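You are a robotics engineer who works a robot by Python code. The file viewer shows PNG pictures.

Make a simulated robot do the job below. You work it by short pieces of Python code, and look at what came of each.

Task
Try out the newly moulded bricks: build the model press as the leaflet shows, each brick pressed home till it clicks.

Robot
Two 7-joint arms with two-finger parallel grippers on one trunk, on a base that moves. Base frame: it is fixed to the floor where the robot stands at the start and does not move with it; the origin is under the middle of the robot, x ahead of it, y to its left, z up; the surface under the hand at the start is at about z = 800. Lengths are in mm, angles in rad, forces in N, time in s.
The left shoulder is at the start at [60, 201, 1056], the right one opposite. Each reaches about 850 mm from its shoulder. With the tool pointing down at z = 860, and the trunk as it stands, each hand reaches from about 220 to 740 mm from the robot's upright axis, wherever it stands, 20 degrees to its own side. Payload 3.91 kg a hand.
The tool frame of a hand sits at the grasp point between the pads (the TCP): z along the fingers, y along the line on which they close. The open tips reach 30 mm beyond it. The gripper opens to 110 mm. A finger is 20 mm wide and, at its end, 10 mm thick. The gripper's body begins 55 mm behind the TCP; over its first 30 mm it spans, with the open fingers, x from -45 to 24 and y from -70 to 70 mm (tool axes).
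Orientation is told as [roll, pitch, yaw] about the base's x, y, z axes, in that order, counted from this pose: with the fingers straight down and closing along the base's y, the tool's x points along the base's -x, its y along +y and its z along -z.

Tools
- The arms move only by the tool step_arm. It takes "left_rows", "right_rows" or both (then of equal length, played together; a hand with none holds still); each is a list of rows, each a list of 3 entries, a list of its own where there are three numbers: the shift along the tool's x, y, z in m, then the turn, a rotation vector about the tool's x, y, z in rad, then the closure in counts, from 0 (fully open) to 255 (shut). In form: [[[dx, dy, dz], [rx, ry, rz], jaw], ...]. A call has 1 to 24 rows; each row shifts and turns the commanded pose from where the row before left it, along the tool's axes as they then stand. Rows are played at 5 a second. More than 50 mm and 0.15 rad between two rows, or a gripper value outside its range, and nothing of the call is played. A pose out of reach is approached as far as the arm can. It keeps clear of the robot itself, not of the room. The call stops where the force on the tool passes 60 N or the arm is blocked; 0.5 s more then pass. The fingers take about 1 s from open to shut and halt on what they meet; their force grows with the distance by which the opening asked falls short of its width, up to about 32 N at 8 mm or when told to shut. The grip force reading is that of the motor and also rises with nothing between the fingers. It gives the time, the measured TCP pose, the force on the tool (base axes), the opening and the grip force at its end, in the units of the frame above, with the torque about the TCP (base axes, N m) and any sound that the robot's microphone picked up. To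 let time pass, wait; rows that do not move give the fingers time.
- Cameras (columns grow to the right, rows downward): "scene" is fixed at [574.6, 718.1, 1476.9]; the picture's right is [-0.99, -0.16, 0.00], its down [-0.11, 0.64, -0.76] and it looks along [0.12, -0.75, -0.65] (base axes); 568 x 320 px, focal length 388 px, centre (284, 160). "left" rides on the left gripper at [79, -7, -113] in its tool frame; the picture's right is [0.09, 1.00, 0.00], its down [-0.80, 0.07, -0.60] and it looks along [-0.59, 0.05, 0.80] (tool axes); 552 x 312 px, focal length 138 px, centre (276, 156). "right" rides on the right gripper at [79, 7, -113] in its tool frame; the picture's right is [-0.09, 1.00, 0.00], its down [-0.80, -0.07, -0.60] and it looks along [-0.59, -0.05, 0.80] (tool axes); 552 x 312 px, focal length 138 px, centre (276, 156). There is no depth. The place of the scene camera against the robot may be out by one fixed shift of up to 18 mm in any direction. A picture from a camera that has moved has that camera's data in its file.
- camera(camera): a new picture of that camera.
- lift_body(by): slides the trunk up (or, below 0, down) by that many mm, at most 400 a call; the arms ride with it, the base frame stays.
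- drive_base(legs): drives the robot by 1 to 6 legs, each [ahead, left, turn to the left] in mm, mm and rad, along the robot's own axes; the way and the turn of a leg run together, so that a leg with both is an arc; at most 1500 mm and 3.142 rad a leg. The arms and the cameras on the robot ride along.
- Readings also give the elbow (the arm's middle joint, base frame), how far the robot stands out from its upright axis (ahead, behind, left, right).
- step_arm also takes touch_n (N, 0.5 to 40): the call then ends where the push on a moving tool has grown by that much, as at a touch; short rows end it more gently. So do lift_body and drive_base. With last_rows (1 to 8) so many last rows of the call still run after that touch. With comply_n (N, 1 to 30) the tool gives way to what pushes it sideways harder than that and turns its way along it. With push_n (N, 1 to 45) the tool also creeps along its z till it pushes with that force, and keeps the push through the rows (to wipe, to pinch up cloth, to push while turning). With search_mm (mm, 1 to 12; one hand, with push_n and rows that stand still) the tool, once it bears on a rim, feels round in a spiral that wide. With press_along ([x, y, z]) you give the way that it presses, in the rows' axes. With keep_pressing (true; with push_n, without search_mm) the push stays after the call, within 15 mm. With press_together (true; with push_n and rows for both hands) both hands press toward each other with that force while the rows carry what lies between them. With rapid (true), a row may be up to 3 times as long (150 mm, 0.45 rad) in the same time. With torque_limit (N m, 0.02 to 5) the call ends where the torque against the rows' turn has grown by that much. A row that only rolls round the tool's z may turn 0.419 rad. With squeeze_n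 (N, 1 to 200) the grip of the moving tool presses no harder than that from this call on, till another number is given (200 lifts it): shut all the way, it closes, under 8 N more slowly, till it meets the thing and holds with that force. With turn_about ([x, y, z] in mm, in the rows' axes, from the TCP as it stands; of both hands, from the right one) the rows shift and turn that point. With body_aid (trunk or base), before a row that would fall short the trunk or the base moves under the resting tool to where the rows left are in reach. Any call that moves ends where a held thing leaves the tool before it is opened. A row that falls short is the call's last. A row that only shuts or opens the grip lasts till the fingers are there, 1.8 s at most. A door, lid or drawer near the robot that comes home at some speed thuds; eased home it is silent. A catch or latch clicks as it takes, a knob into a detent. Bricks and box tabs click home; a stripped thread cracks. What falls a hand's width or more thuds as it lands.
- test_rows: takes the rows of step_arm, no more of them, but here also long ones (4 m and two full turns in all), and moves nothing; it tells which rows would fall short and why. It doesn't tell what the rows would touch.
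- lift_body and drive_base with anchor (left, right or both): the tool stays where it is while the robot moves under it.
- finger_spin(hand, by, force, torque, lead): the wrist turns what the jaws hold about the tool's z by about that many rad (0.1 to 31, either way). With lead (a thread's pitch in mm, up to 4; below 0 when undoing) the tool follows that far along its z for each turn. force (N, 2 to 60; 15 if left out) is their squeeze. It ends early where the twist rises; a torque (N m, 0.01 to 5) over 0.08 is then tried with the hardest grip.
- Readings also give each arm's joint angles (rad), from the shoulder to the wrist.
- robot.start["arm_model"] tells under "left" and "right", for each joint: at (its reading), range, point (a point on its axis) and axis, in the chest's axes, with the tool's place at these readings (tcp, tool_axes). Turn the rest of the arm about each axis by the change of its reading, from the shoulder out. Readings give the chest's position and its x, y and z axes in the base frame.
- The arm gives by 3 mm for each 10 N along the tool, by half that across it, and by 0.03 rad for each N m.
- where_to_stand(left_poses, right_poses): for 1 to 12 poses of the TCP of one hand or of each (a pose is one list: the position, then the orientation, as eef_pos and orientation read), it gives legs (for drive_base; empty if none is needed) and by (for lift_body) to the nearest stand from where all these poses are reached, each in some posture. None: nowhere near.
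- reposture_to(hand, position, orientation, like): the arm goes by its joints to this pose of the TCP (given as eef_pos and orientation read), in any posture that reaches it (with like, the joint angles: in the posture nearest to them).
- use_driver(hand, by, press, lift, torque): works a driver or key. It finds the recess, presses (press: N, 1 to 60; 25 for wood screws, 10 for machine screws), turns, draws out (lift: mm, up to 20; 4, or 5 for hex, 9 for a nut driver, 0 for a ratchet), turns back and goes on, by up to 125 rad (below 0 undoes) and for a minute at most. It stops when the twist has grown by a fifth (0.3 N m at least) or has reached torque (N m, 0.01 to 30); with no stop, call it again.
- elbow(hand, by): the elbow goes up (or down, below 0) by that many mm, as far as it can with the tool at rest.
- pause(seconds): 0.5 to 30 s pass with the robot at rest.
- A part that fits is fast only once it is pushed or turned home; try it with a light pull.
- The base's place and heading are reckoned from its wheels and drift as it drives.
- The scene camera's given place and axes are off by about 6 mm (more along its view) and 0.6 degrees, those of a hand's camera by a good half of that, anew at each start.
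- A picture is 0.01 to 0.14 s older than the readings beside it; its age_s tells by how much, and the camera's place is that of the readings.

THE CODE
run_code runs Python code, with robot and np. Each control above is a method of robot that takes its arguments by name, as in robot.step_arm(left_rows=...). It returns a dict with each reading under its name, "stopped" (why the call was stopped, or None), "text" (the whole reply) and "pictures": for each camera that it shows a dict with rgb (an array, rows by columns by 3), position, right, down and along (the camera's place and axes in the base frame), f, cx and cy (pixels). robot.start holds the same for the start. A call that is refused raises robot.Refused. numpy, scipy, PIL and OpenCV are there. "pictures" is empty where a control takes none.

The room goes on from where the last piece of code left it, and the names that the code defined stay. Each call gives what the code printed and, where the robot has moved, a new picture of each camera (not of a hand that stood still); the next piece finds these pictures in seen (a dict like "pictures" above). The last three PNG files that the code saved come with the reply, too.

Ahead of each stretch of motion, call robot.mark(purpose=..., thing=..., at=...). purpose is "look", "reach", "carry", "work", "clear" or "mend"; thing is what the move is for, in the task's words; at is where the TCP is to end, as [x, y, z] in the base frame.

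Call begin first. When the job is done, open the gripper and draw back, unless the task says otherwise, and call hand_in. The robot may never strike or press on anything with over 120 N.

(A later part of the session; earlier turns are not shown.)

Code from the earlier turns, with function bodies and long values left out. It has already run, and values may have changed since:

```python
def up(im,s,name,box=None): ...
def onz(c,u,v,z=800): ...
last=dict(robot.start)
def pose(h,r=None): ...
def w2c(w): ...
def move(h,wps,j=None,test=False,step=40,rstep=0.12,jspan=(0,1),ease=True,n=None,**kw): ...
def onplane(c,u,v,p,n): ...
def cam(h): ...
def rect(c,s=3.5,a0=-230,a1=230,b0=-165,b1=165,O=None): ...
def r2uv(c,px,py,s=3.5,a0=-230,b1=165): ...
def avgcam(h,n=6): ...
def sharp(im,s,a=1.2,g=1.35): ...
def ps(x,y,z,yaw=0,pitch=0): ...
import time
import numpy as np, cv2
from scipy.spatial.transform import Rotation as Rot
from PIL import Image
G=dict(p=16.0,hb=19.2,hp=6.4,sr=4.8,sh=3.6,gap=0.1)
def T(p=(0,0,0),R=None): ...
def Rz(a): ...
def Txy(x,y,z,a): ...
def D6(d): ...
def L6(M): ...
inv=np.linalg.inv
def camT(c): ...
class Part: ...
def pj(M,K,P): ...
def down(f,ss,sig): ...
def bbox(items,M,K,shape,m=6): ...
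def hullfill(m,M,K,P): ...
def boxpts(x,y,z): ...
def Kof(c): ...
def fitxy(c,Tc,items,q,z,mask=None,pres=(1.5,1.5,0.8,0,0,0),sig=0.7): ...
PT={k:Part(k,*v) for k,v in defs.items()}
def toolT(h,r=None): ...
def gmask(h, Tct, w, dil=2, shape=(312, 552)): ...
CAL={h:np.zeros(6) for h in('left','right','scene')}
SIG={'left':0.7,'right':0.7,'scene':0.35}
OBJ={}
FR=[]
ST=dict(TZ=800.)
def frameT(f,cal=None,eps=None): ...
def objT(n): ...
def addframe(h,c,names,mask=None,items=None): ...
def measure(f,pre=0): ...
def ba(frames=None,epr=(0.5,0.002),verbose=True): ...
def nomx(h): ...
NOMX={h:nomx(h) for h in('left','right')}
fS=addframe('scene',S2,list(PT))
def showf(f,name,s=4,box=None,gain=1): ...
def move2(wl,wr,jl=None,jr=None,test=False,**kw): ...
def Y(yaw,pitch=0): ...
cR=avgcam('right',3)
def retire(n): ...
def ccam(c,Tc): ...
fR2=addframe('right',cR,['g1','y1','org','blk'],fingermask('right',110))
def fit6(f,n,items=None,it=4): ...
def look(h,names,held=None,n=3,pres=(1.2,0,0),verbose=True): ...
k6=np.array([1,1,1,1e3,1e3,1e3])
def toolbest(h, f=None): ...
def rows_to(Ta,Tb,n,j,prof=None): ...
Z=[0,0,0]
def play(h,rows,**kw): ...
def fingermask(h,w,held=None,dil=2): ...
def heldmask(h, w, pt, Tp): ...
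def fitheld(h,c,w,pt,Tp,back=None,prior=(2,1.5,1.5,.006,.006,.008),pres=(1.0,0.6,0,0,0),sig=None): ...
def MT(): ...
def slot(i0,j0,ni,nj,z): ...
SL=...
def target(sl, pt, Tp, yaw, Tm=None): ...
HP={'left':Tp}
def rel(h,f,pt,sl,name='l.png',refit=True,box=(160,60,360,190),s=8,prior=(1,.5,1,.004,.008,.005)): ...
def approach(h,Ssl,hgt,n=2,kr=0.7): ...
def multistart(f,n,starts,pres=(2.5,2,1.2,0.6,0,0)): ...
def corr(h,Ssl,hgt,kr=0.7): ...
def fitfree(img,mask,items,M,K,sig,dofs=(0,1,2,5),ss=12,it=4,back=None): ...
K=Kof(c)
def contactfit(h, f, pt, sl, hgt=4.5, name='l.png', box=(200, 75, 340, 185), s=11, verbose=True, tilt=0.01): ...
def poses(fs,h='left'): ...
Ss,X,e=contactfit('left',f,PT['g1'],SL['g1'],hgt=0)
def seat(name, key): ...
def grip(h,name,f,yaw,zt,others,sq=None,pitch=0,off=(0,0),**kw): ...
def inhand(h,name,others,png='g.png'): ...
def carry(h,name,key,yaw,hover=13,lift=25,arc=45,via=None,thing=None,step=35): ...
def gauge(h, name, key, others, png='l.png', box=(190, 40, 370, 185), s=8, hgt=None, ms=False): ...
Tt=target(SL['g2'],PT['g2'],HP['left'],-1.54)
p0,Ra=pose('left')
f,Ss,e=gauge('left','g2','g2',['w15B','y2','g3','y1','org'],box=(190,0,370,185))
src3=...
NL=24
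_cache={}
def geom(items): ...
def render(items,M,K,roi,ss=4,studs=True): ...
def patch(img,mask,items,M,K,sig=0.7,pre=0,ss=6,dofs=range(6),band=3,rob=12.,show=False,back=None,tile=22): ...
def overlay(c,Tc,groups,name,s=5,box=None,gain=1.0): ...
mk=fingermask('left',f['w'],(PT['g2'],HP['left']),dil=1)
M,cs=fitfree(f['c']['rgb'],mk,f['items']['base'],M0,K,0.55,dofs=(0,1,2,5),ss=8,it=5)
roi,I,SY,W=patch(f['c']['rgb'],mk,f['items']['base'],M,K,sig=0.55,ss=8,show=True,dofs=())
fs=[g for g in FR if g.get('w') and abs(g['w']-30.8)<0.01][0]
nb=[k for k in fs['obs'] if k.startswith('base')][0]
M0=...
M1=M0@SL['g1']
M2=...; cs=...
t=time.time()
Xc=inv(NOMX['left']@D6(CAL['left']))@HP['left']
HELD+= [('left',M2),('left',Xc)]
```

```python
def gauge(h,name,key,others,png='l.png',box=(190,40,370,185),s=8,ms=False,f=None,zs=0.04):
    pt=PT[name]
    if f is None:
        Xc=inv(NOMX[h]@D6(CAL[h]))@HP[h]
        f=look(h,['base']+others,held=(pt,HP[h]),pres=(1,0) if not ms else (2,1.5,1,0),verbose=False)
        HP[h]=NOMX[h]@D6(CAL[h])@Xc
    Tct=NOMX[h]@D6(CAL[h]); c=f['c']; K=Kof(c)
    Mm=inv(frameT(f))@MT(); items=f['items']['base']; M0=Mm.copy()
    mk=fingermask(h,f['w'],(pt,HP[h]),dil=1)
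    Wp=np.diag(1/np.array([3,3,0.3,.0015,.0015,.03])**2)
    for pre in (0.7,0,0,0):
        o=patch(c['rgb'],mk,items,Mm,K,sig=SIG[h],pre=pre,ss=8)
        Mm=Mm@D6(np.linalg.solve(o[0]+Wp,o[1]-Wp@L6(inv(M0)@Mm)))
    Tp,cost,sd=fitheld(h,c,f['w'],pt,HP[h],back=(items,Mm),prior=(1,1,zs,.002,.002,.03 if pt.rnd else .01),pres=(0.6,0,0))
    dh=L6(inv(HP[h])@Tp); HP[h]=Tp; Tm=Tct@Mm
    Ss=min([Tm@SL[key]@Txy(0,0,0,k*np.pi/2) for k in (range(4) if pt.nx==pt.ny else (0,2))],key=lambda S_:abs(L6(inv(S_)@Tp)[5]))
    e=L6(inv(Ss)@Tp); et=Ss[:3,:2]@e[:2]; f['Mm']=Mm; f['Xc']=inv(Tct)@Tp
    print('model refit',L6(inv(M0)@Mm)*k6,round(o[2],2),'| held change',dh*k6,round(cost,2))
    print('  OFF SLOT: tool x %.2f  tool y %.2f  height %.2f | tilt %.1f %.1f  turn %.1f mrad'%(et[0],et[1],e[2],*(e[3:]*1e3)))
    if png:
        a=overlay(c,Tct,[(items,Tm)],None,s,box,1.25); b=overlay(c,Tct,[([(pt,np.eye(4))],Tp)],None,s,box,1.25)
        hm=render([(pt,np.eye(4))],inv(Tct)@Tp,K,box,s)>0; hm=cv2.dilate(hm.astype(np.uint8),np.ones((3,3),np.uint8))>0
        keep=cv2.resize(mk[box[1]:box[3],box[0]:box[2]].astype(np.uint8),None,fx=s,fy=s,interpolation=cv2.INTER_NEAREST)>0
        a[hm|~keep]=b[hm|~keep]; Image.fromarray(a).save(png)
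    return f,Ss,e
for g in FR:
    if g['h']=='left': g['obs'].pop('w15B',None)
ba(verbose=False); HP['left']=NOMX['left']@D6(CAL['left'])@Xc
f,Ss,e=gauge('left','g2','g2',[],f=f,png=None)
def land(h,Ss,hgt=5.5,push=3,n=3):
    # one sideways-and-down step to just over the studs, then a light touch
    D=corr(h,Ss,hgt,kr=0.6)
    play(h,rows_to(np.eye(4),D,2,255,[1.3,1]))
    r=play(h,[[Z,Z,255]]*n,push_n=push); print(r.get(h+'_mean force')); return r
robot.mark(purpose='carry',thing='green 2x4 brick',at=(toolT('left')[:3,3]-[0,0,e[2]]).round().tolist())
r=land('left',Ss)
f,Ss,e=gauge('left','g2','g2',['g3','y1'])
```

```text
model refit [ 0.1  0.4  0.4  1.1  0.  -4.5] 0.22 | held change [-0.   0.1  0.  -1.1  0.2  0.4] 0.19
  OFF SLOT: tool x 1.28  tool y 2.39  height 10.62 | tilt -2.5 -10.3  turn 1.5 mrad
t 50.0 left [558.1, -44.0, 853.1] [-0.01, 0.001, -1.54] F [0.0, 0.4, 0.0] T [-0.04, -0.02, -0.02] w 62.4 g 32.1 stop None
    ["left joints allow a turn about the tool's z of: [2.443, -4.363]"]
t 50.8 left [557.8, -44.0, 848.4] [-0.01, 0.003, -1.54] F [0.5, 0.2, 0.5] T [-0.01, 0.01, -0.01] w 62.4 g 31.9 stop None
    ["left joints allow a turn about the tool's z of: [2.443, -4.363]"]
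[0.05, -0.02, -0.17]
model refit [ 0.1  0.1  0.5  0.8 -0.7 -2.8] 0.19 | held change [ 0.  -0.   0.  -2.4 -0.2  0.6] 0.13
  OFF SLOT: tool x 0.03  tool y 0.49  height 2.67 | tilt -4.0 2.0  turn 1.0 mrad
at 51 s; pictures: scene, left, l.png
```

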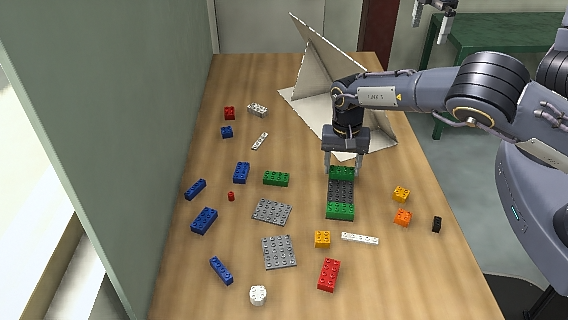

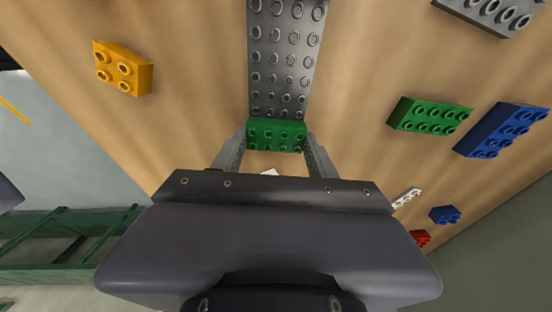

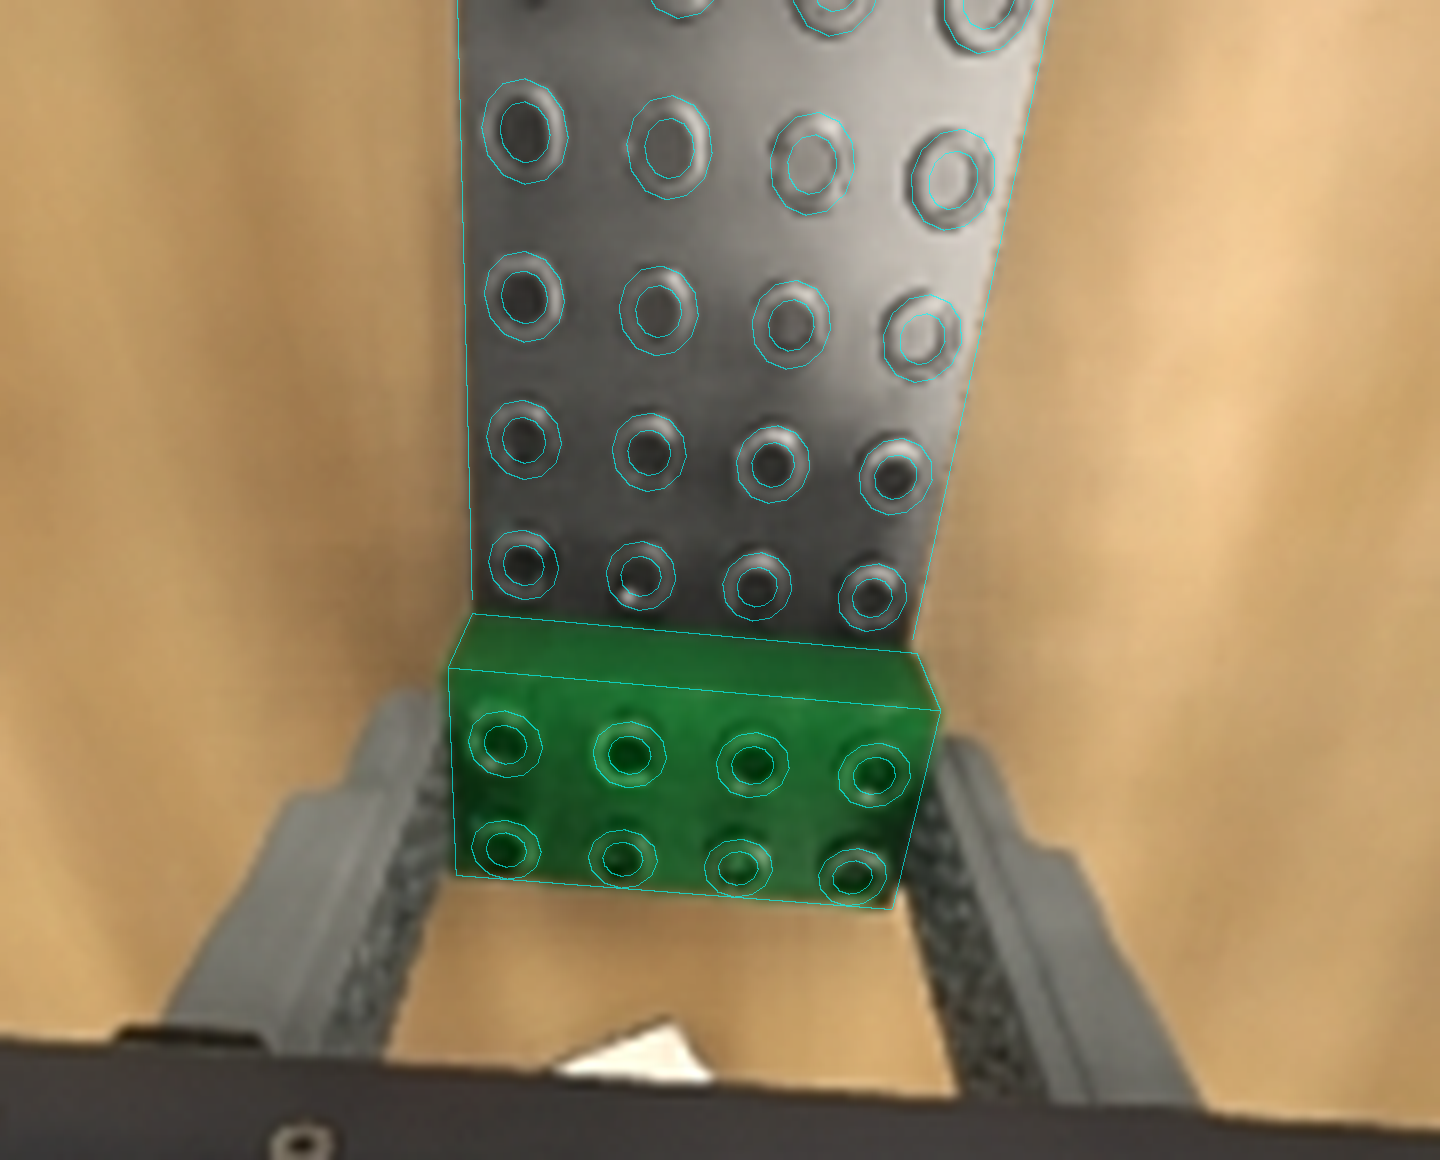

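```python
def press(h,thing,F=28,n=6):
    robot.mark(purpose='work',thing=thing,at=(toolT(h)[:3,3]-[0,0,3]).round().tolist())
    r=play(h,[[Z,Z,255]]*n,push_n=F); print('mean',r.get(h+'_mean force')); return r
r=press('left','green 2x4 brick')
f,Ss,e=gauge('left','g2','g2',['g3','y1'],png=None)
```

```text
t 52.2 left [556.7, -43.5, 847.6] [-0.003, -0.007, -1.539] F [-4.7, 4.6, 27.3] T [-0.13, 0.08, -0.01] w 62.4 g 32.3 stop None
    ["left joints allow a turn about the tool's z of: [2.443, -4.363]"]
mean [-3.68, 3.44, 21.56]
model refit [ 0.1 -0.1  1.   2.1 -0.1 -2.4] 0.22 | held change [-0.  -0.1  0.  -1.6  0.5  0.2] 0.2
  OFF SLOT: tool x -0.08  tool y 0.69  height 2.08 | tilt -13.0 -1.7  turn 1.9 mrad
at 52 s; pictures: scene
```

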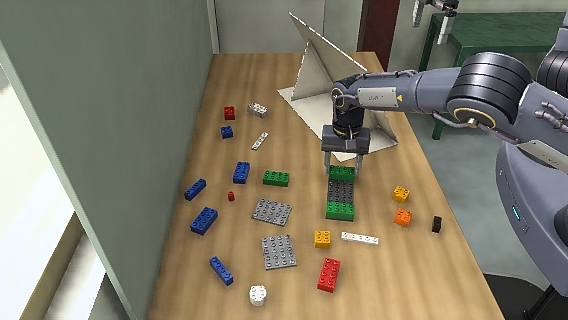

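```python
r=press('left','green 2x4 brick',38,5)
f,Ss,e=gauge('left','g2','g2',['g3','y1'],zs=0.3)
poses(FR[-4:])
```

```text
t 53.4 left [556.8, -43.7, 847.4] [-0.004, -0.003, -1.539] F [-6.6, 5.1, 38.7] T [0.01, 0.27, 0.01] w 62.4 g 32.2 stop None
    ["left joints allow a turn about the tool's z of: [2.443, -4.363]"]
mean [-5.28, 4.91, 35.88]
model refit [-0.1  0.1  0.5  1.7 -1.3 -1.8] 0.2 | held change [-0.1  0.2  0.5 -1.6  0.1 -1.2] 0.19
  OFF SLOT: tool x 0.20  tool y 0.61  height 2.30 | tilt -12.3 -4.8  turn 0.9 mrad
BA [559.4 -43.4 856.3] [    4.2    -0.  -1540.4]  camdata [558.6 -43.5 856.4] [    3.      0.4 -1541.2]  read [559.3 -43.8 857.8] [    0.     1. -1540.]
BA [558.2 -44.7 848.4] [   -8.1     1.6 -1540.5]  camdata [558.  -44.5 848. ] [   -9.7     2.5 -1539.7]  read [557.8 -44.  848.4] [  -10.     3. -1540.]
BA [558.5 -44.4 848.3] [   -5.2    -6.5 -1539.9]  camdata [558.6 -44.3 849.2] [   -5.5    -7.1 -1539.1]  read [556.7 -43.5 847.6] [   -3.    -7. -1539.]
BA [558.2 -44.8 847.4] [   -1.6    -2.7 -1539.2]  camdata [557.8 -45.2 847.7] [   -2.8    -3.2 -1538.6]  read [556.8 -43.7 847.4] [   -4.    -3. -1539.]
at 53 s; pictures: scene, l.png
```

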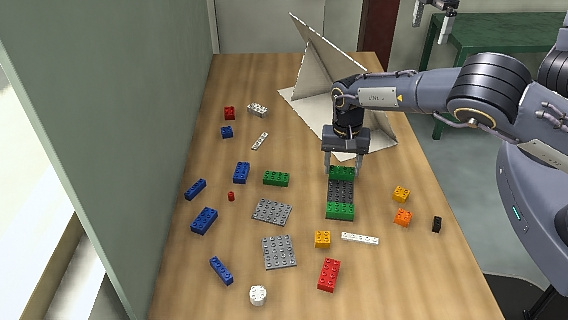

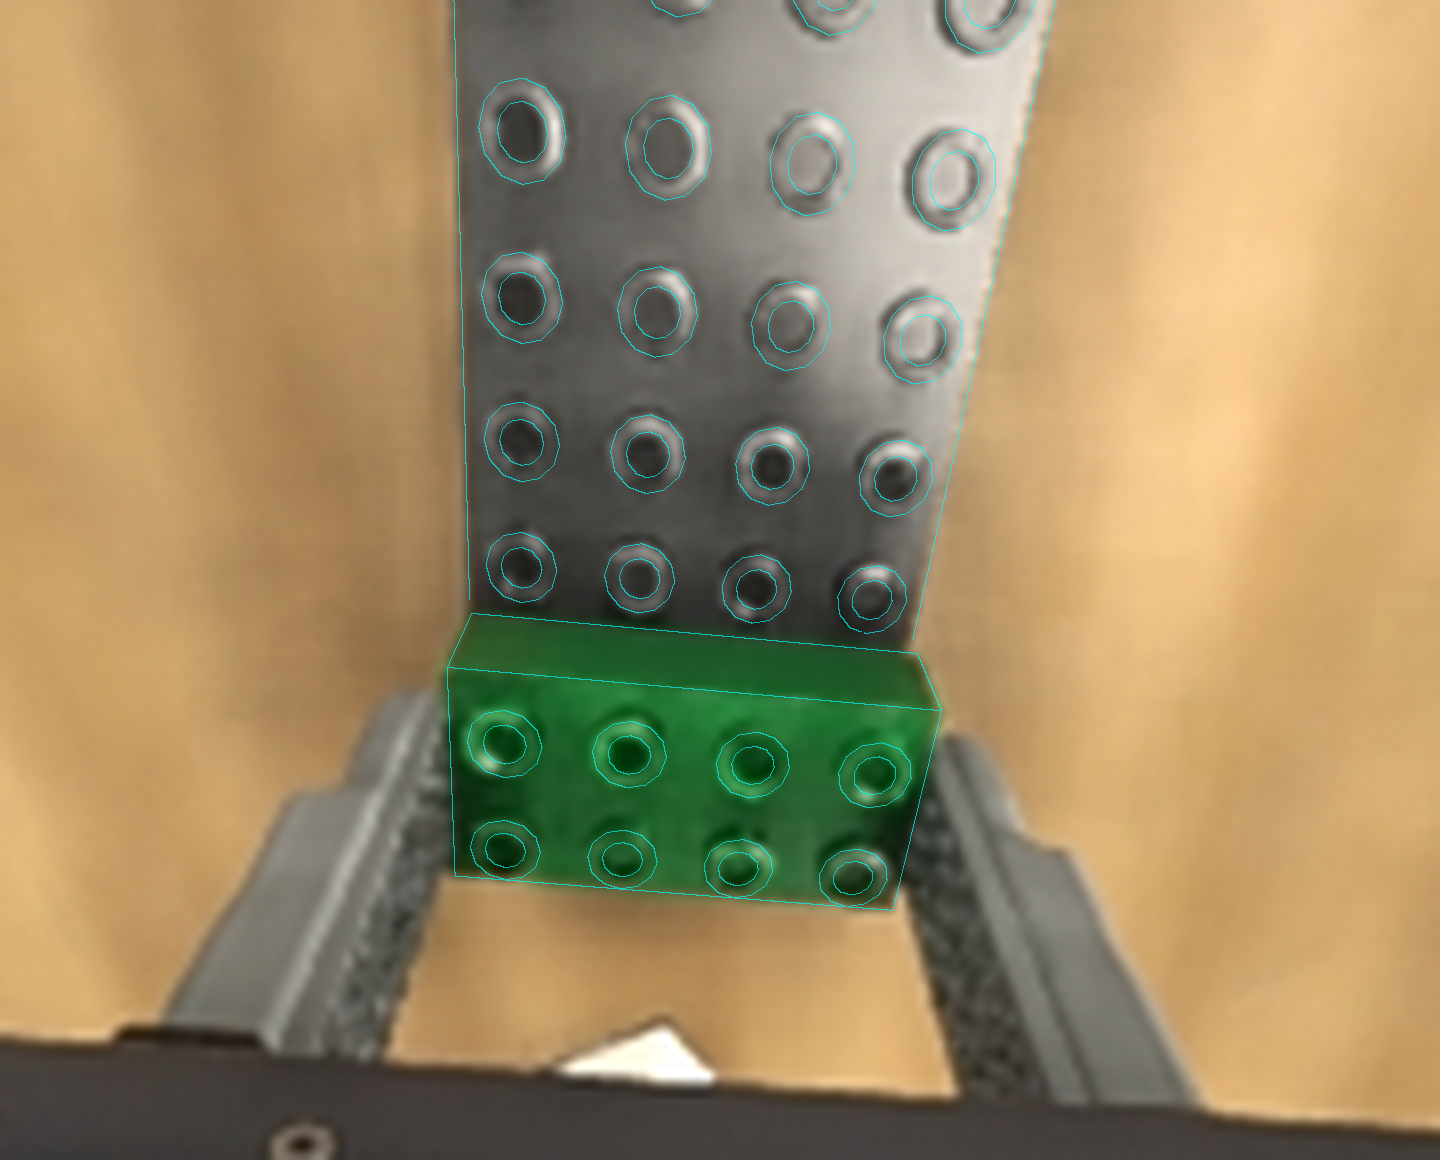

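```python
for g in FR:
    if g['h']=='left':
        Tt=camT(g['c'])@D6(g['eps'])@inv(NOMX['left']); print(g.get('w'),Tt[:3,3],(camT(g['c'])@inv(NOMX['left']))[2,3].round(1),g['tool'][2,3] if 'tool' in g else '')
def freerel(g,pt,key,X,h='left'):
    nb=[k for k in g['obs'] if k.startswith('base')][0]; items=g['items'][nb]; Tct=NOMX[h]@D6(CAL[h])
    M0=inv(frameT(g))@objT(nb); mk=fingermask(h,g['w'],(pt,X),dil=1)
    Mm,cs=fitfree(g['c']['rgb'],mk,items,M0,K,SIG[h],dofs=(0,1,2,5),ss=10,it=5)
    Mb,c2=fitfree(g['c']['rgb'],heldmask(h,g['w'],pt,X),[(pt,np.eye(4))],inv(Tct)@X,K,SIG[h],dofs=(0,1,2,5),ss=12,back=(items,Mm),it=5)
    Ss=min([Mm@SL[key]@Txy(0,0,0,k*np.pi/2) for k in (0,2)],key=lambda S_:abs(L6(inv(S_)@Mb)[5])); e=L6(inv(Ss)@Mb)
    print('plate',L6(inv(M0)@Mm)[:3].round(2).tolist(),'brick in tool',(Tct@Mb)[:3,3].round(2).tolist(),'off slot (tool xy, h)',((Tct@Ss)[:2,:2]@e[:2]).round(2).tolist(),e[2].round(2))
for g in FR[-4:]: freerel(g,PT['g2'],'g2',HP['left'])
for g in FR:
    if g.get('w',99)<31 and any(k.startswith('base') for k in g['obs']): freerel(g,PT['g1'],'g1',X)
```

```text
None [ 424.5  217.  1067.5] 1065.8 
None [359.6 221.8 891.7] 891.5 
57.9 [435.7 236.4 871.2] 871.3 871.0
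30.5 [556.2  79.8 859.8] 859.7 860.7
30.5 [554.6  85.1 850.7] 850.7 851.3
30.5 [556.2  81.8 847.1] 847.6 847.4
30.5 [553.4  83.2 848.5] 848.0 849.9
30.5 [553.1  85.  848.2] 848.2 849.6
30.5 [553.9  84.  846.8] 846.8 847.2
30.4 [554.   84.  845.3] 845.3 846.4
None [435.7 238.1 836.8] 836.9 
30.4 [555.   84.5 844.4] 843.9 844.1
30.8 [555.3  84.6 840.7] 840.5 841.5
30.4 [556.1  84.3 840.9] 841.0 842.0
30.4 [554.6  84.8 844.3] 844.7 845.2
86.0 [487.8  -9.1 869.7] 869.7 870.1
62.4 [486.8  -8.9 838.2] 838.9 838.1
62.4 [559.4 -43.4 856.3] 856.4 857.8
62.4 [558.2 -44.7 848.4] 848.0 848.4
62.4 [558.5 -44.4 848.3] 849.2 847.6
62.4 [558.2 -44.8 847.4] 847.7 847.4
plate [0.05, 0.3, 0.48] brick in tool [1.41, 0.41, 37.91] off slot (tool xy, h) [1.87, 2.32] 11.83
plate [0.06, 0.07, 0.58] brick in tool [1.33, 0.38, 38.02] off slot (tool xy, h) [0.57, 0.39] 3.67
plate [0.16, -0.09, 1.17] brick in tool [1.4, 0.46, 37.84] off slot (tool xy, h) [0.6, 0.68] 3.19
plate [-0.15, 0.11, 0.55] brick in tool [1.28, 0.4, 38.03] off slot (tool xy, h) [0.5, 0.57] 2.76
plate [0.17, 0.16, 0.29] brick in tool [-0.88, 0.16, 35.75] off slot (tool xy, h) [-2.22, -5.46] 17.68
plate [-0.01, 0.09, -0.0] brick in tool [0.03, 0.21, 35.17] off slot (tool xy, h) [0.04, 0.23] 9.44
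plate [0.39, 0.44, 0.43] brick in tool [-0.94, 0.21, 35.85] off slot (tool xy, h) [-2.87, -3.15] 4.69
plate [0.36, 0.43, 0.26] brick in tool [-0.37, 0.23, 35.83] off slot (tool xy, h) [0.51, -1.48] 6.29
plate [0.52, 0.45, 0.53] brick in tool [-0.77, 0.15, 35.62] off slot (tool xy, h) [0.31, -0.02] 5.93
plate [0.31, 0.17, 0.31] brick in tool [-0.62, 0.26, 34.79] off slot (tool xy, h) [-0.11, -0.53] 5.62
plate [0.22, 0.19, 0.41] brick in tool [0.43, 0.22, 34.83] off slot (tool xy, h) [0.56, -0.6] 3.96
plate [-0.29, -0.25, 0.09] brick in tool [0.39, 0.22, 34.78] off slot (tool xy, h) [0.03, 0.25] 3.45
plate [-0.24, -0.45, -0.04] brick in tool [0.59, 0.22, 34.5] off slot (tool xy, h) [0.2, 0.29] 0.16
at 53 s; pictures: none, as the robot has not moved
```

```python
def slide(h,dx,dy,rz=0,pre=4,push=3,thing='brick'):
    robot.mark(purpose='work',thing=thing,at=toolT(h)[:3,3].round().tolist())
    r=play(h,[[Z,Z,255]]*pre+[[[dx/2000,dy/2000,0],[0,0,rz/2],255]]*2+[[Z,Z,255]]*2,push_n=push); print('mean',r.get(h+'_mean force')); return r
r=slide('left',-0.7,-0.6,thing='green 2x4 brick')
f,Ss,e=gauge('left','g2','g2',['g3','y1'],zs=0.3,png=None)
poses([f]); freerel(f,PT['g2'],'g2',HP['left'])
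```

```text
t 55.2 left [556.7, -43.8, 847.5] [-0.004, -0.001, -1.539] F [1.2, -1.0, 3.1] T [-0.02, -0.1, -0.02] w 62.4 g 32.2 stop None
    ["left joints allow a turn about the tool's z of: [2.443, -4.363]"]
mean [0.86, 0.16, 2.8]
model refit [-0.4  0.   0.6  1.7 -0.7 -3.9] 0.2 | held change [-0.   0.1  0.3 -2.1  0.  -0.4] 0.13
  OFF SLOT: tool x 0.35  tool y 0.62  height 2.73 | tilt -12.2 -3.6  turn 2.1 mrad
BA [558.1 -45.2 847.7] [   -2.8    -1.2 -1539.8]  camdata [557.8 -46.  848.1] [   -3.5    -2.6 -1541.1]  read [556.7 -43.8 847.5] [   -4.    -1. -1539.]
plate [-0.39, -0.0, 0.66] brick in tool [1.4, 0.34, 38.01] off slot (tool xy, h) [0.56, 0.55] 2.98
at 55 s; pictures: scene
```

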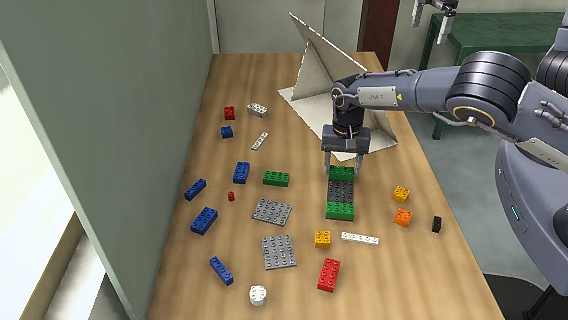

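```python
robot.mark(purpose='work',thing='green 2x4 brick',at=(toolT('left')[:3,3]-[0,0,3]).round().tolist())
r=play('left',[[Z,Z,255]]*7,push_n=45,press_along=[0.05,-0.065,1]); print(r.get('left_mean force'))
f,Ss,e=gauge('left','g2','g2',['g3','y1'],zs=1.5,png=None)
poses([f]); freerel(f,PT['g2'],'g2',HP['left'])
```

```text
t 56.8 left [557.6, -43.3, 845.3] [0.004, -0.005, -1.537] F [-1.8, 4.1, 44.4] T [0.1, 0.17, -0.05] w 62.6 g 31.7 stop None
    ["left joints allow a turn about the tool's z of: [2.443, -4.538]"]
[-0.82, 3.09, 31.94]
model refit [-0.1 -0.   0.6 -0.1  0.3 -3.3] 0.22 | held change [-0.   0.   2.1 -1.1  0.5  6.6] 0.18
  OFF SLOT: tool x 0.14  tool y 0.70  height 2.01 | tilt -15.4 -7.0  turn 9.0 mrad
BA [558.  -45.1 845. ] [    2.9    -4.2 -1539.2]  camdata [557.9 -45.2 845.6] [    2.     -4.4 -1539.3]  read [557.6 -43.3 845.3] [    4.    -5. -1537.]
plate [-0.14, -0.02, 0.65] brick in tool [1.75, 0.42, 35.17] off slot (tool xy, h) [0.66, 0.72] 3.12
at 57 s; pictures: scene
```

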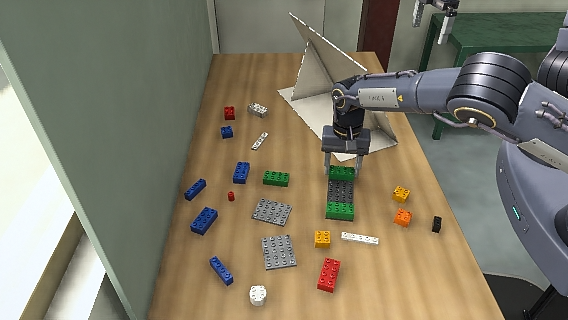

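```python
robot.mark(purpose='mend',thing='green 2x4 brick',at=(toolT('left')[:3,3]+[0,0,7]).round().tolist())
HP['left'][:3,3]=[1.6,0.42,35.3]
r=play('left',[[[-0.0005,0.0007,-0.012],Z,255],[[-0.0005,0.0006,-0.011],Z,255],[[0,0,-0.005],Z,255]])
f,Ss,e=gauge('left','g2','g2',['g3','y1'],zs=0.05)
poses([f]); freerel(f,PT['g2'],'g2',HP['left'])
```

```text
t 58.0 left [556.6, -45.5, 852.5] [-0.01, -0.001, -1.539] F [-0.3, 0.0, 0.2] T [-0.01, 0.0, 0.01] w 62.3 g 31.8 stop None
    ["left joints allow a turn about the tool's z of: [2.443, -4.363]"]
model refit [-0.6 -0.2  0.7  1.4 -0.5 -2.2] 0.22 | held change [ 0.1  0.1  0.  -0.5  0.3 -2.1] 0.13
  OFF SLOT: tool x 0.92  tool y -0.25  height 9.73 | tilt -13.5 1.1  turn 5.2 mrad
BA [557.6 -45.4 851.8] [   -6.6    -1.  -1540. ]  camdata [557.3 -45.8 851.9] [   -8.8    -1.7 -1540.2]  read [556.6 -45.5 852.5] [  -10.    -1. -1539.]
plate [-0.58, -0.2, 0.82] brick in tool [1.76, 0.5, 35.19] off slot (tool xy, h) [0.98, -0.23] 9.68
at 58 s; pictures: scene, left, l.png
```

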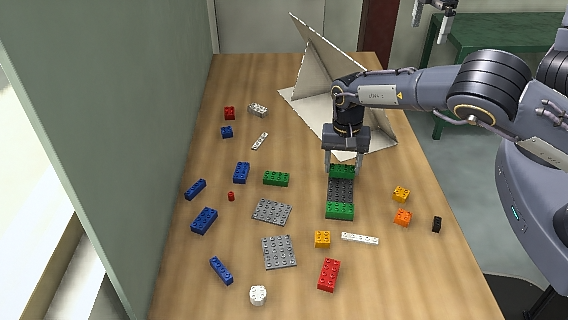

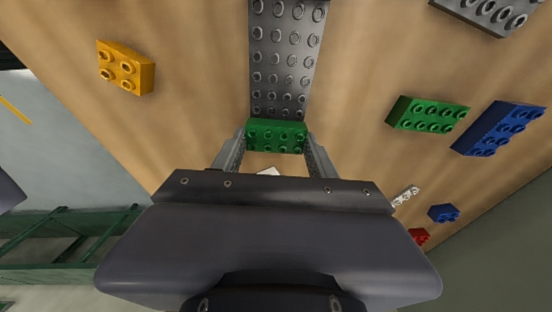

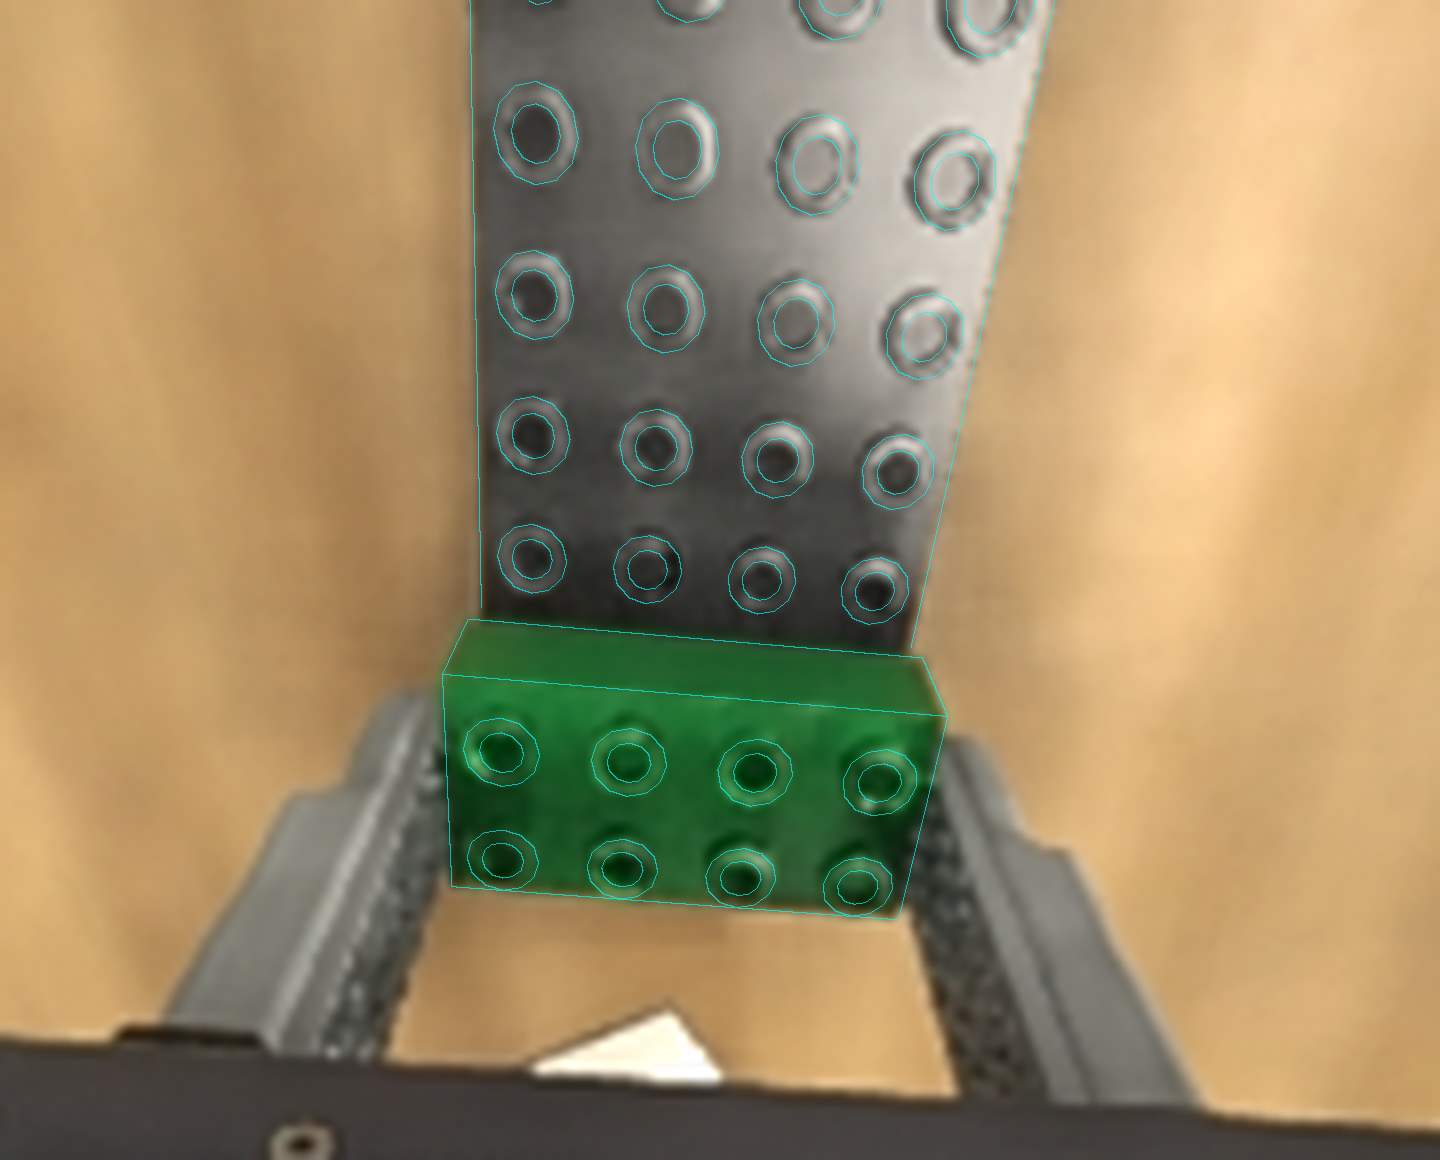

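```python
def square(h,pitch=0.):
    X=HP[h]; a=np.arctan2(X[1,0],X[0,0]); top=X@[0,0,15,1]
    Rn=Rot.from_rotvec([0,pitch,0]).as_matrix()@Rz(a)@np.diag([1,-1,-1.]); HP[h]=T(top[:3]-Rn@[0,0,15],Rn)
_fh=fitheld
def fitheld(h,c,w,pt,Tp,back=None,prior=(2,1.5,1.5,.006,.006,.008),**kw):
    prior=list(prior); prior[3]=prior[4]=1e-4
    return _fh(h,c,w,pt,Tp,back=back,prior=prior,**kw)
square('left',0.003)
f,Ss,e=gauge('left','g2','g2',[],f=f,zs=0.05,png=None)
robot.mark(purpose='mend',thing='green 2x4 brick',at=(toolT('left')[:3,3]-[0,0,6]).round().tolist())
r=land('left',Ss,5.0,n=4)
f,Ss,e=gauge('left','g2','g2',['g3','y1'],zs=0.05,png=None)
poses([f]); freerel(f,PT['g2'],'g2',HP['left'])
```

```text
model refit [-0.6 -0.2  0.7  1.4 -0.5 -2.2] 0.22 | held change [-0.   0.  -0.  -0.   0.  -2.2] 0.14
  OFF SLOT: tool x 1.16  tool y -0.32  height 9.72 | tilt 1.5 5.2  turn 3.0 mrad
t 58.7 left [558.1, -45.9, 847.3] [-0.01, 0.001, -1.539] F [-0.5, -0.4, 0.0] T [0.03, -0.01, 0.0] w 62.3 g 31.9 stop None
    ["left joints allow a turn about the tool's z of: [2.443, -4.363]"]
t 59.8 left [557.8, -46.0, 844.2] [-0.005, 0.0, -1.538] F [-0.9, -0.4, 3.6] T [0.0, -0.05, 0.01] w 62.3 g 31.9 stop None
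    ["left joints allow a turn about the tool's z of: [2.443, -4.363]"]
[-0.01, -0.16, 1.8]
model refit [-0.4 -0.7  0.6  0.7 -0.1 -0.6] 0.22 | held change [ 0.   0.   0.  -0.   0.   1.7] 0.15
  OFF SLOT: tool x -0.64  tool y 0.16  height 2.36 | tilt 4.7 3.9  turn 3.2 mrad
BA [558.7 -47.2 844.3] [   -4.8     1.7 -1539.9]  camdata [559.  -47.5 844.4] [   -7.5     0.7 -1540.7]  read [557.8 -46.  844.2] [   -5.     0. -1538.]
plate [-0.37, -0.69, 0.59] brick in tool [2.12, 0.41, 35.08] off slot (tool xy, h) [-0.47, 0.17] 2.61
at 60 s; pictures: scene, left
```

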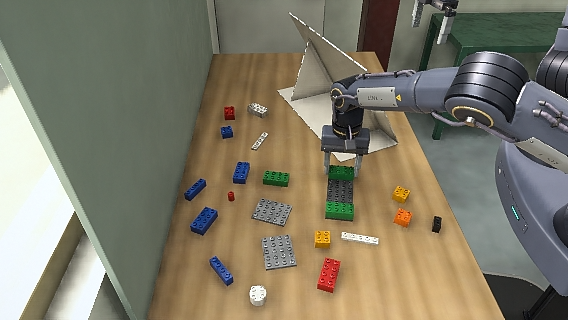

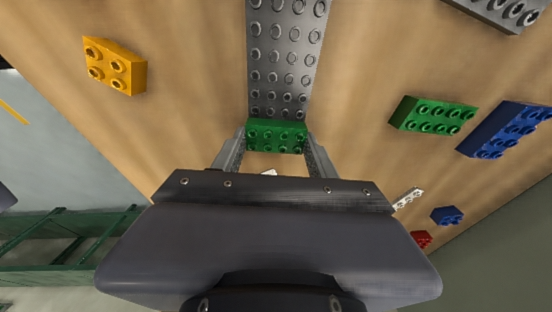

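```python
r=press('left','green 2x4 brick',35,6)
f,Ss,e=gauge('left','g2','g2',['g3','y1'],zs=0.3,png=None)
poses([f]); freerel(f,PT['g2'],'g2',HP['left'])
```

```text
t 61.2 left [558.4, -45.7, 842.1] [0.001, 0.001, -1.538] F [-4.4, 5.3, 34.7] T [0.16, 0.08, -0.01] w 62.3 g 31.7 stop None
    ["left joints allow a turn about the tool's z of: [2.443, -4.363]", 'heard: click']
mean [-3.99, 3.21, 24.41]
model refit [-0.  -0.1  1.1  0.3  0.9  0.4] 0.2 | held change [ 0.1  0.1  0.1 -0.   0.  -1.4] 0.15
  OFF SLOT: tool x -0.58  tool y 0.13  height -1.00 | tilt 5.2 -2.1  turn 0.9 mrad
BA [557.8 -46.8 841.4] [    1.7     1.3 -1539.8]  camdata [557.8 -46.6 841.8] [    1.      1.6 -1537.8]  read [558.4 -45.7 842.1] [    1.     1. -1538.]
plate [-0.03, -0.1, 1.14] brick in tool [2.2, 0.51, 34.98] off slot (tool xy, h) [-0.4, 0.14] -0.73
at 61 s; pictures: scene, left
```

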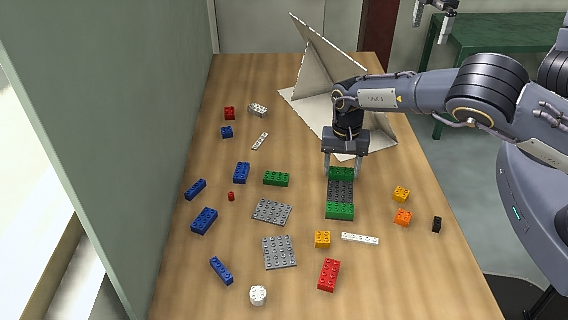

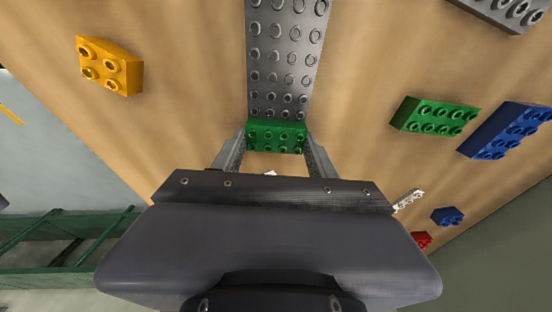

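```python
def release(h,name,key,thing,wopen,up=(14,24)):
    F=max(0,last[h+'_contact_force'][2]); j=w2c(wopen)
    robot.mark(purpose='clear',thing=thing,at=(toolT(h)[:3,3]+[0,0,sum(up)]).round().tolist())
    rows=([[[0,0,-0.00043*F],Z,255]] if F>3 else [])+[[Z,Z,j]]+[[[0,0,-u/1000],Z,j] for u in up]
    r=play(h,rows); seat(name,key); return r
FSEAT={'g2':f}
r=release('left','g2','g2','green 2x4 brick',80)
S6=avgcam('scene',4); SC=ccam(S6,frameT(fS)); RC=ccam(cR,frameT(fR2))
print('post foot',onz(SC,526,318,254),[onplane(SC,552,288,np.array([0,y,0]),np.array([0,1,0])) for y in (0,100,200)])
print('base top seen to',[onz(RC,u,v,254) for u,v in((335,2),(360,2),(390,2),(408,42))])
up(S6['rgb'],7,'s.png',(440,150,568,320))
up(seen['left']['rgb'],4,'l.png',(0,0,276,312))
```

```text
t 63.3 left [558.4, -44.1, 877.2] [-0.009, 0.003, -1.548] F [0.4, -0.1, 0.4] T [0.02, 0.0, 0.0] w 79.6 g 0.1 stop None
    ["left joints allow a turn about the tool's z of: [2.443, -4.363]"]
frame diff 0.7952079665492958
post foot [-104.6  -64.3  254. ] [array([-53. ,   0. , 521.5]), array([ 36.1, 100. , 656.5]), array([125.2, 200. , 791.4])]
base top seen to [array([   7. , -227.3,  254. ]), array([ -39.7, -120.3,  254. ]), array([-95.7,   7.8, 254. ]), array([-29.7, 217.4, 254. ])]
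at 63 s; pictures: scene, left, s.png, l.png
```

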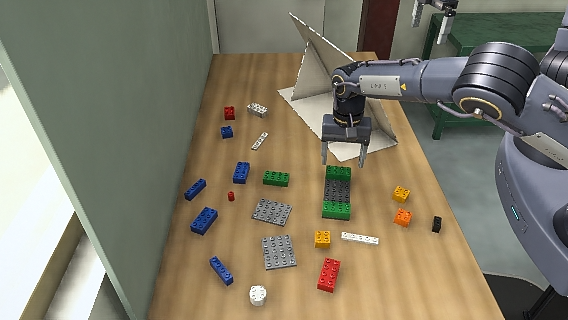

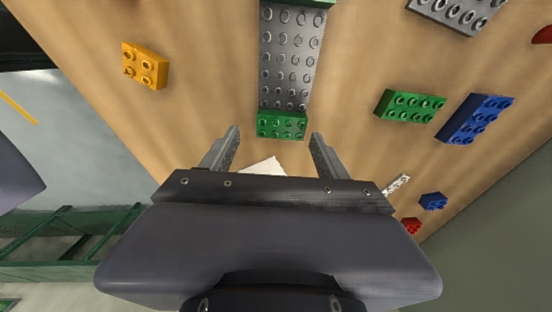

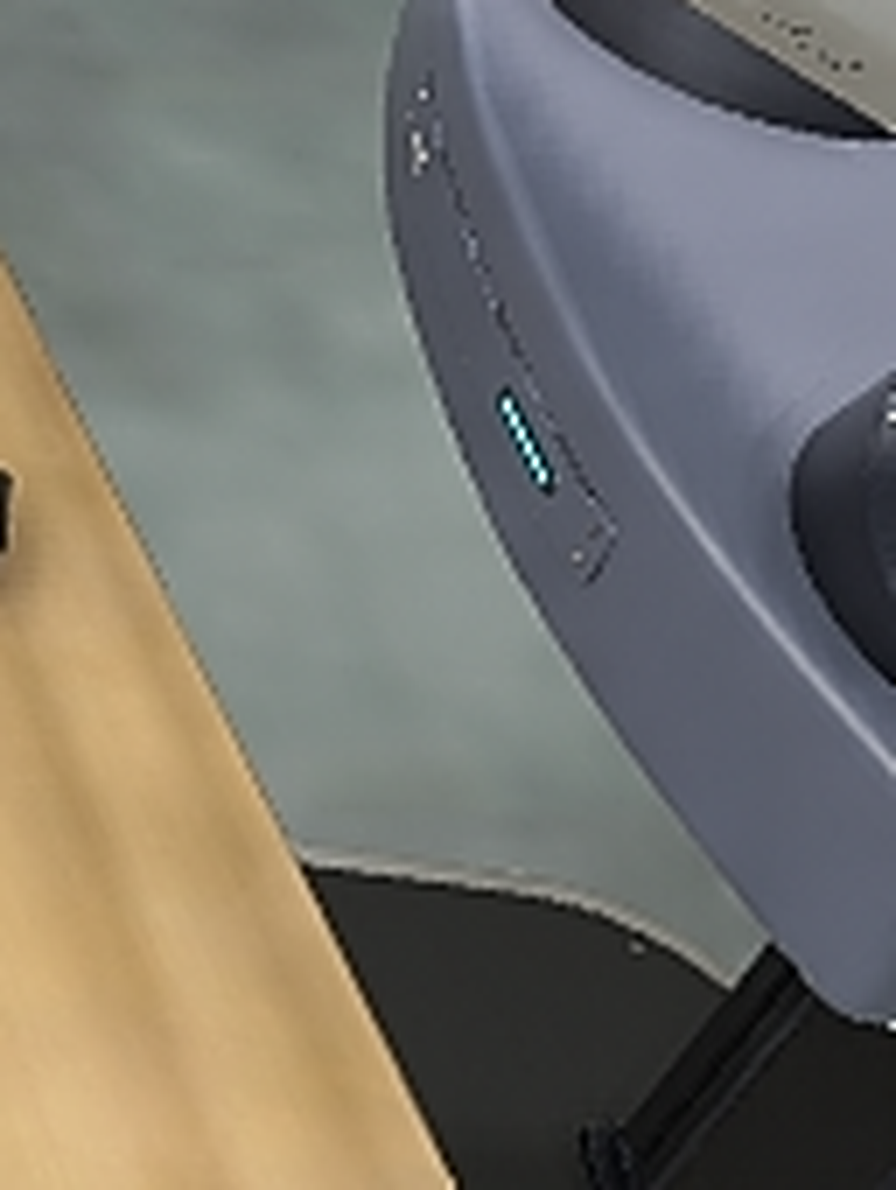

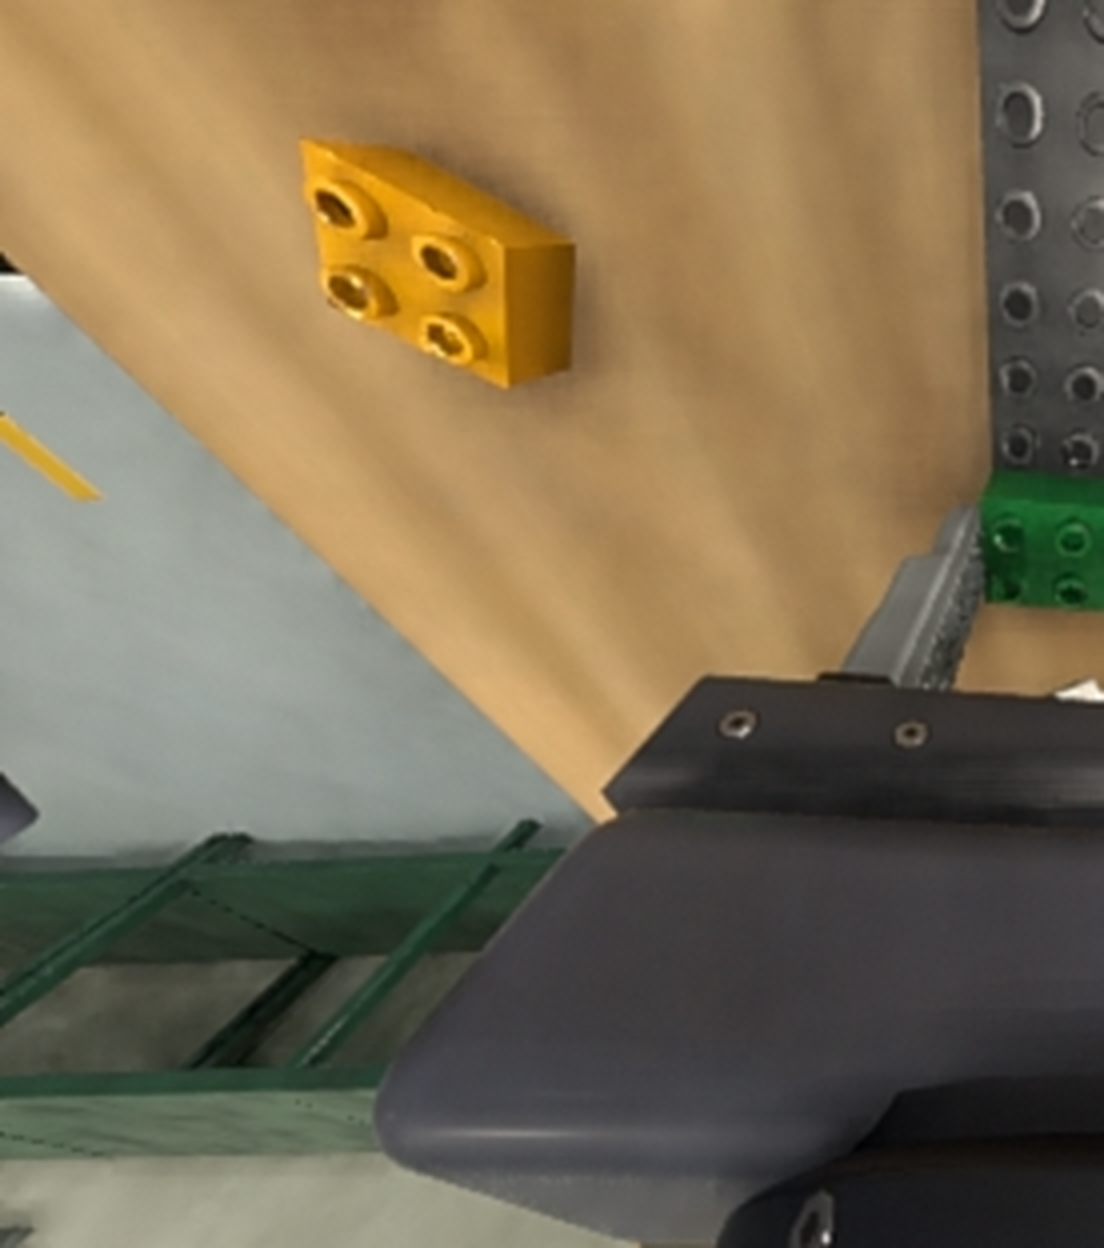

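```python
q0=OBJ['base']['q'].copy()
q,sd,cs=fitxy(S6,frameT(fS),OBJ['base']['items'],q0+[6,0,0],ST['TZ'],pres=(1.5,1,0,0),sig=0.35); print(q0.round(3).tolist(),q.round(3).tolist(),cs)
OBJ['base']['q']=q
f=look('left',['base','g3','y1','b24B'],pres=(1,0,0))
fs6=addframe('scene',S6,['base']); measure(fs6); ba()
print(OBJ['base']['q'].round(3).tolist())
showf(f,'l.png',7,(200,0,380,170)); showf(fs6,'s.png',14,(300,150,380,230))
```

```text
[556.348, 19.84, 1.598] [564.715, 18.734, 1.592] 0.42987040084547834
left [ 1.   2.   1.7  0.4 -1.9  1.5] sd [0.1 1.2 1.6 0.6 0.9 1.2]
right [ 3.  -1.9 -0.8 -3.   2.1 -4.6] sd [0.7 1.4 1.7 1.9 1.9 1.9]
scene [-6.2 -8.9  1.3  7.9 -0.5 -1.3] sd [1.2 1.7 1.3 0.7 1.3 1. ]
TZ 799.64 sd 1.99 chi2 med 2.8 max 13.2 142
eps [-0.6 -0.   0.6 -0.6 -0.5 -1.5] {'base': 0.25, 'g3': 0.28, 'y1': 0.28, 'b24B': 0.3}
left [ 1.   2.   1.7  0.4 -1.9  1.5] sd [0.1 1.2 1.6 0.6 0.9 1.2]
right [ 3.  -1.9 -0.8 -2.9  2.1 -4.6] sd [0.7 1.4 1.7 1.9 1.9 1.9]
scene [-6.3 -8.9  1.3  7.9 -0.5 -1.3] sd [1.2 1.7 1.3 0.7 1.3 1. ]
TZ 799.65 sd 1.99 chi2 med 2.7 max 13.2 143
[564.741, 18.519, 1.594]
at 63 s; pictures: l.png, s.png
```

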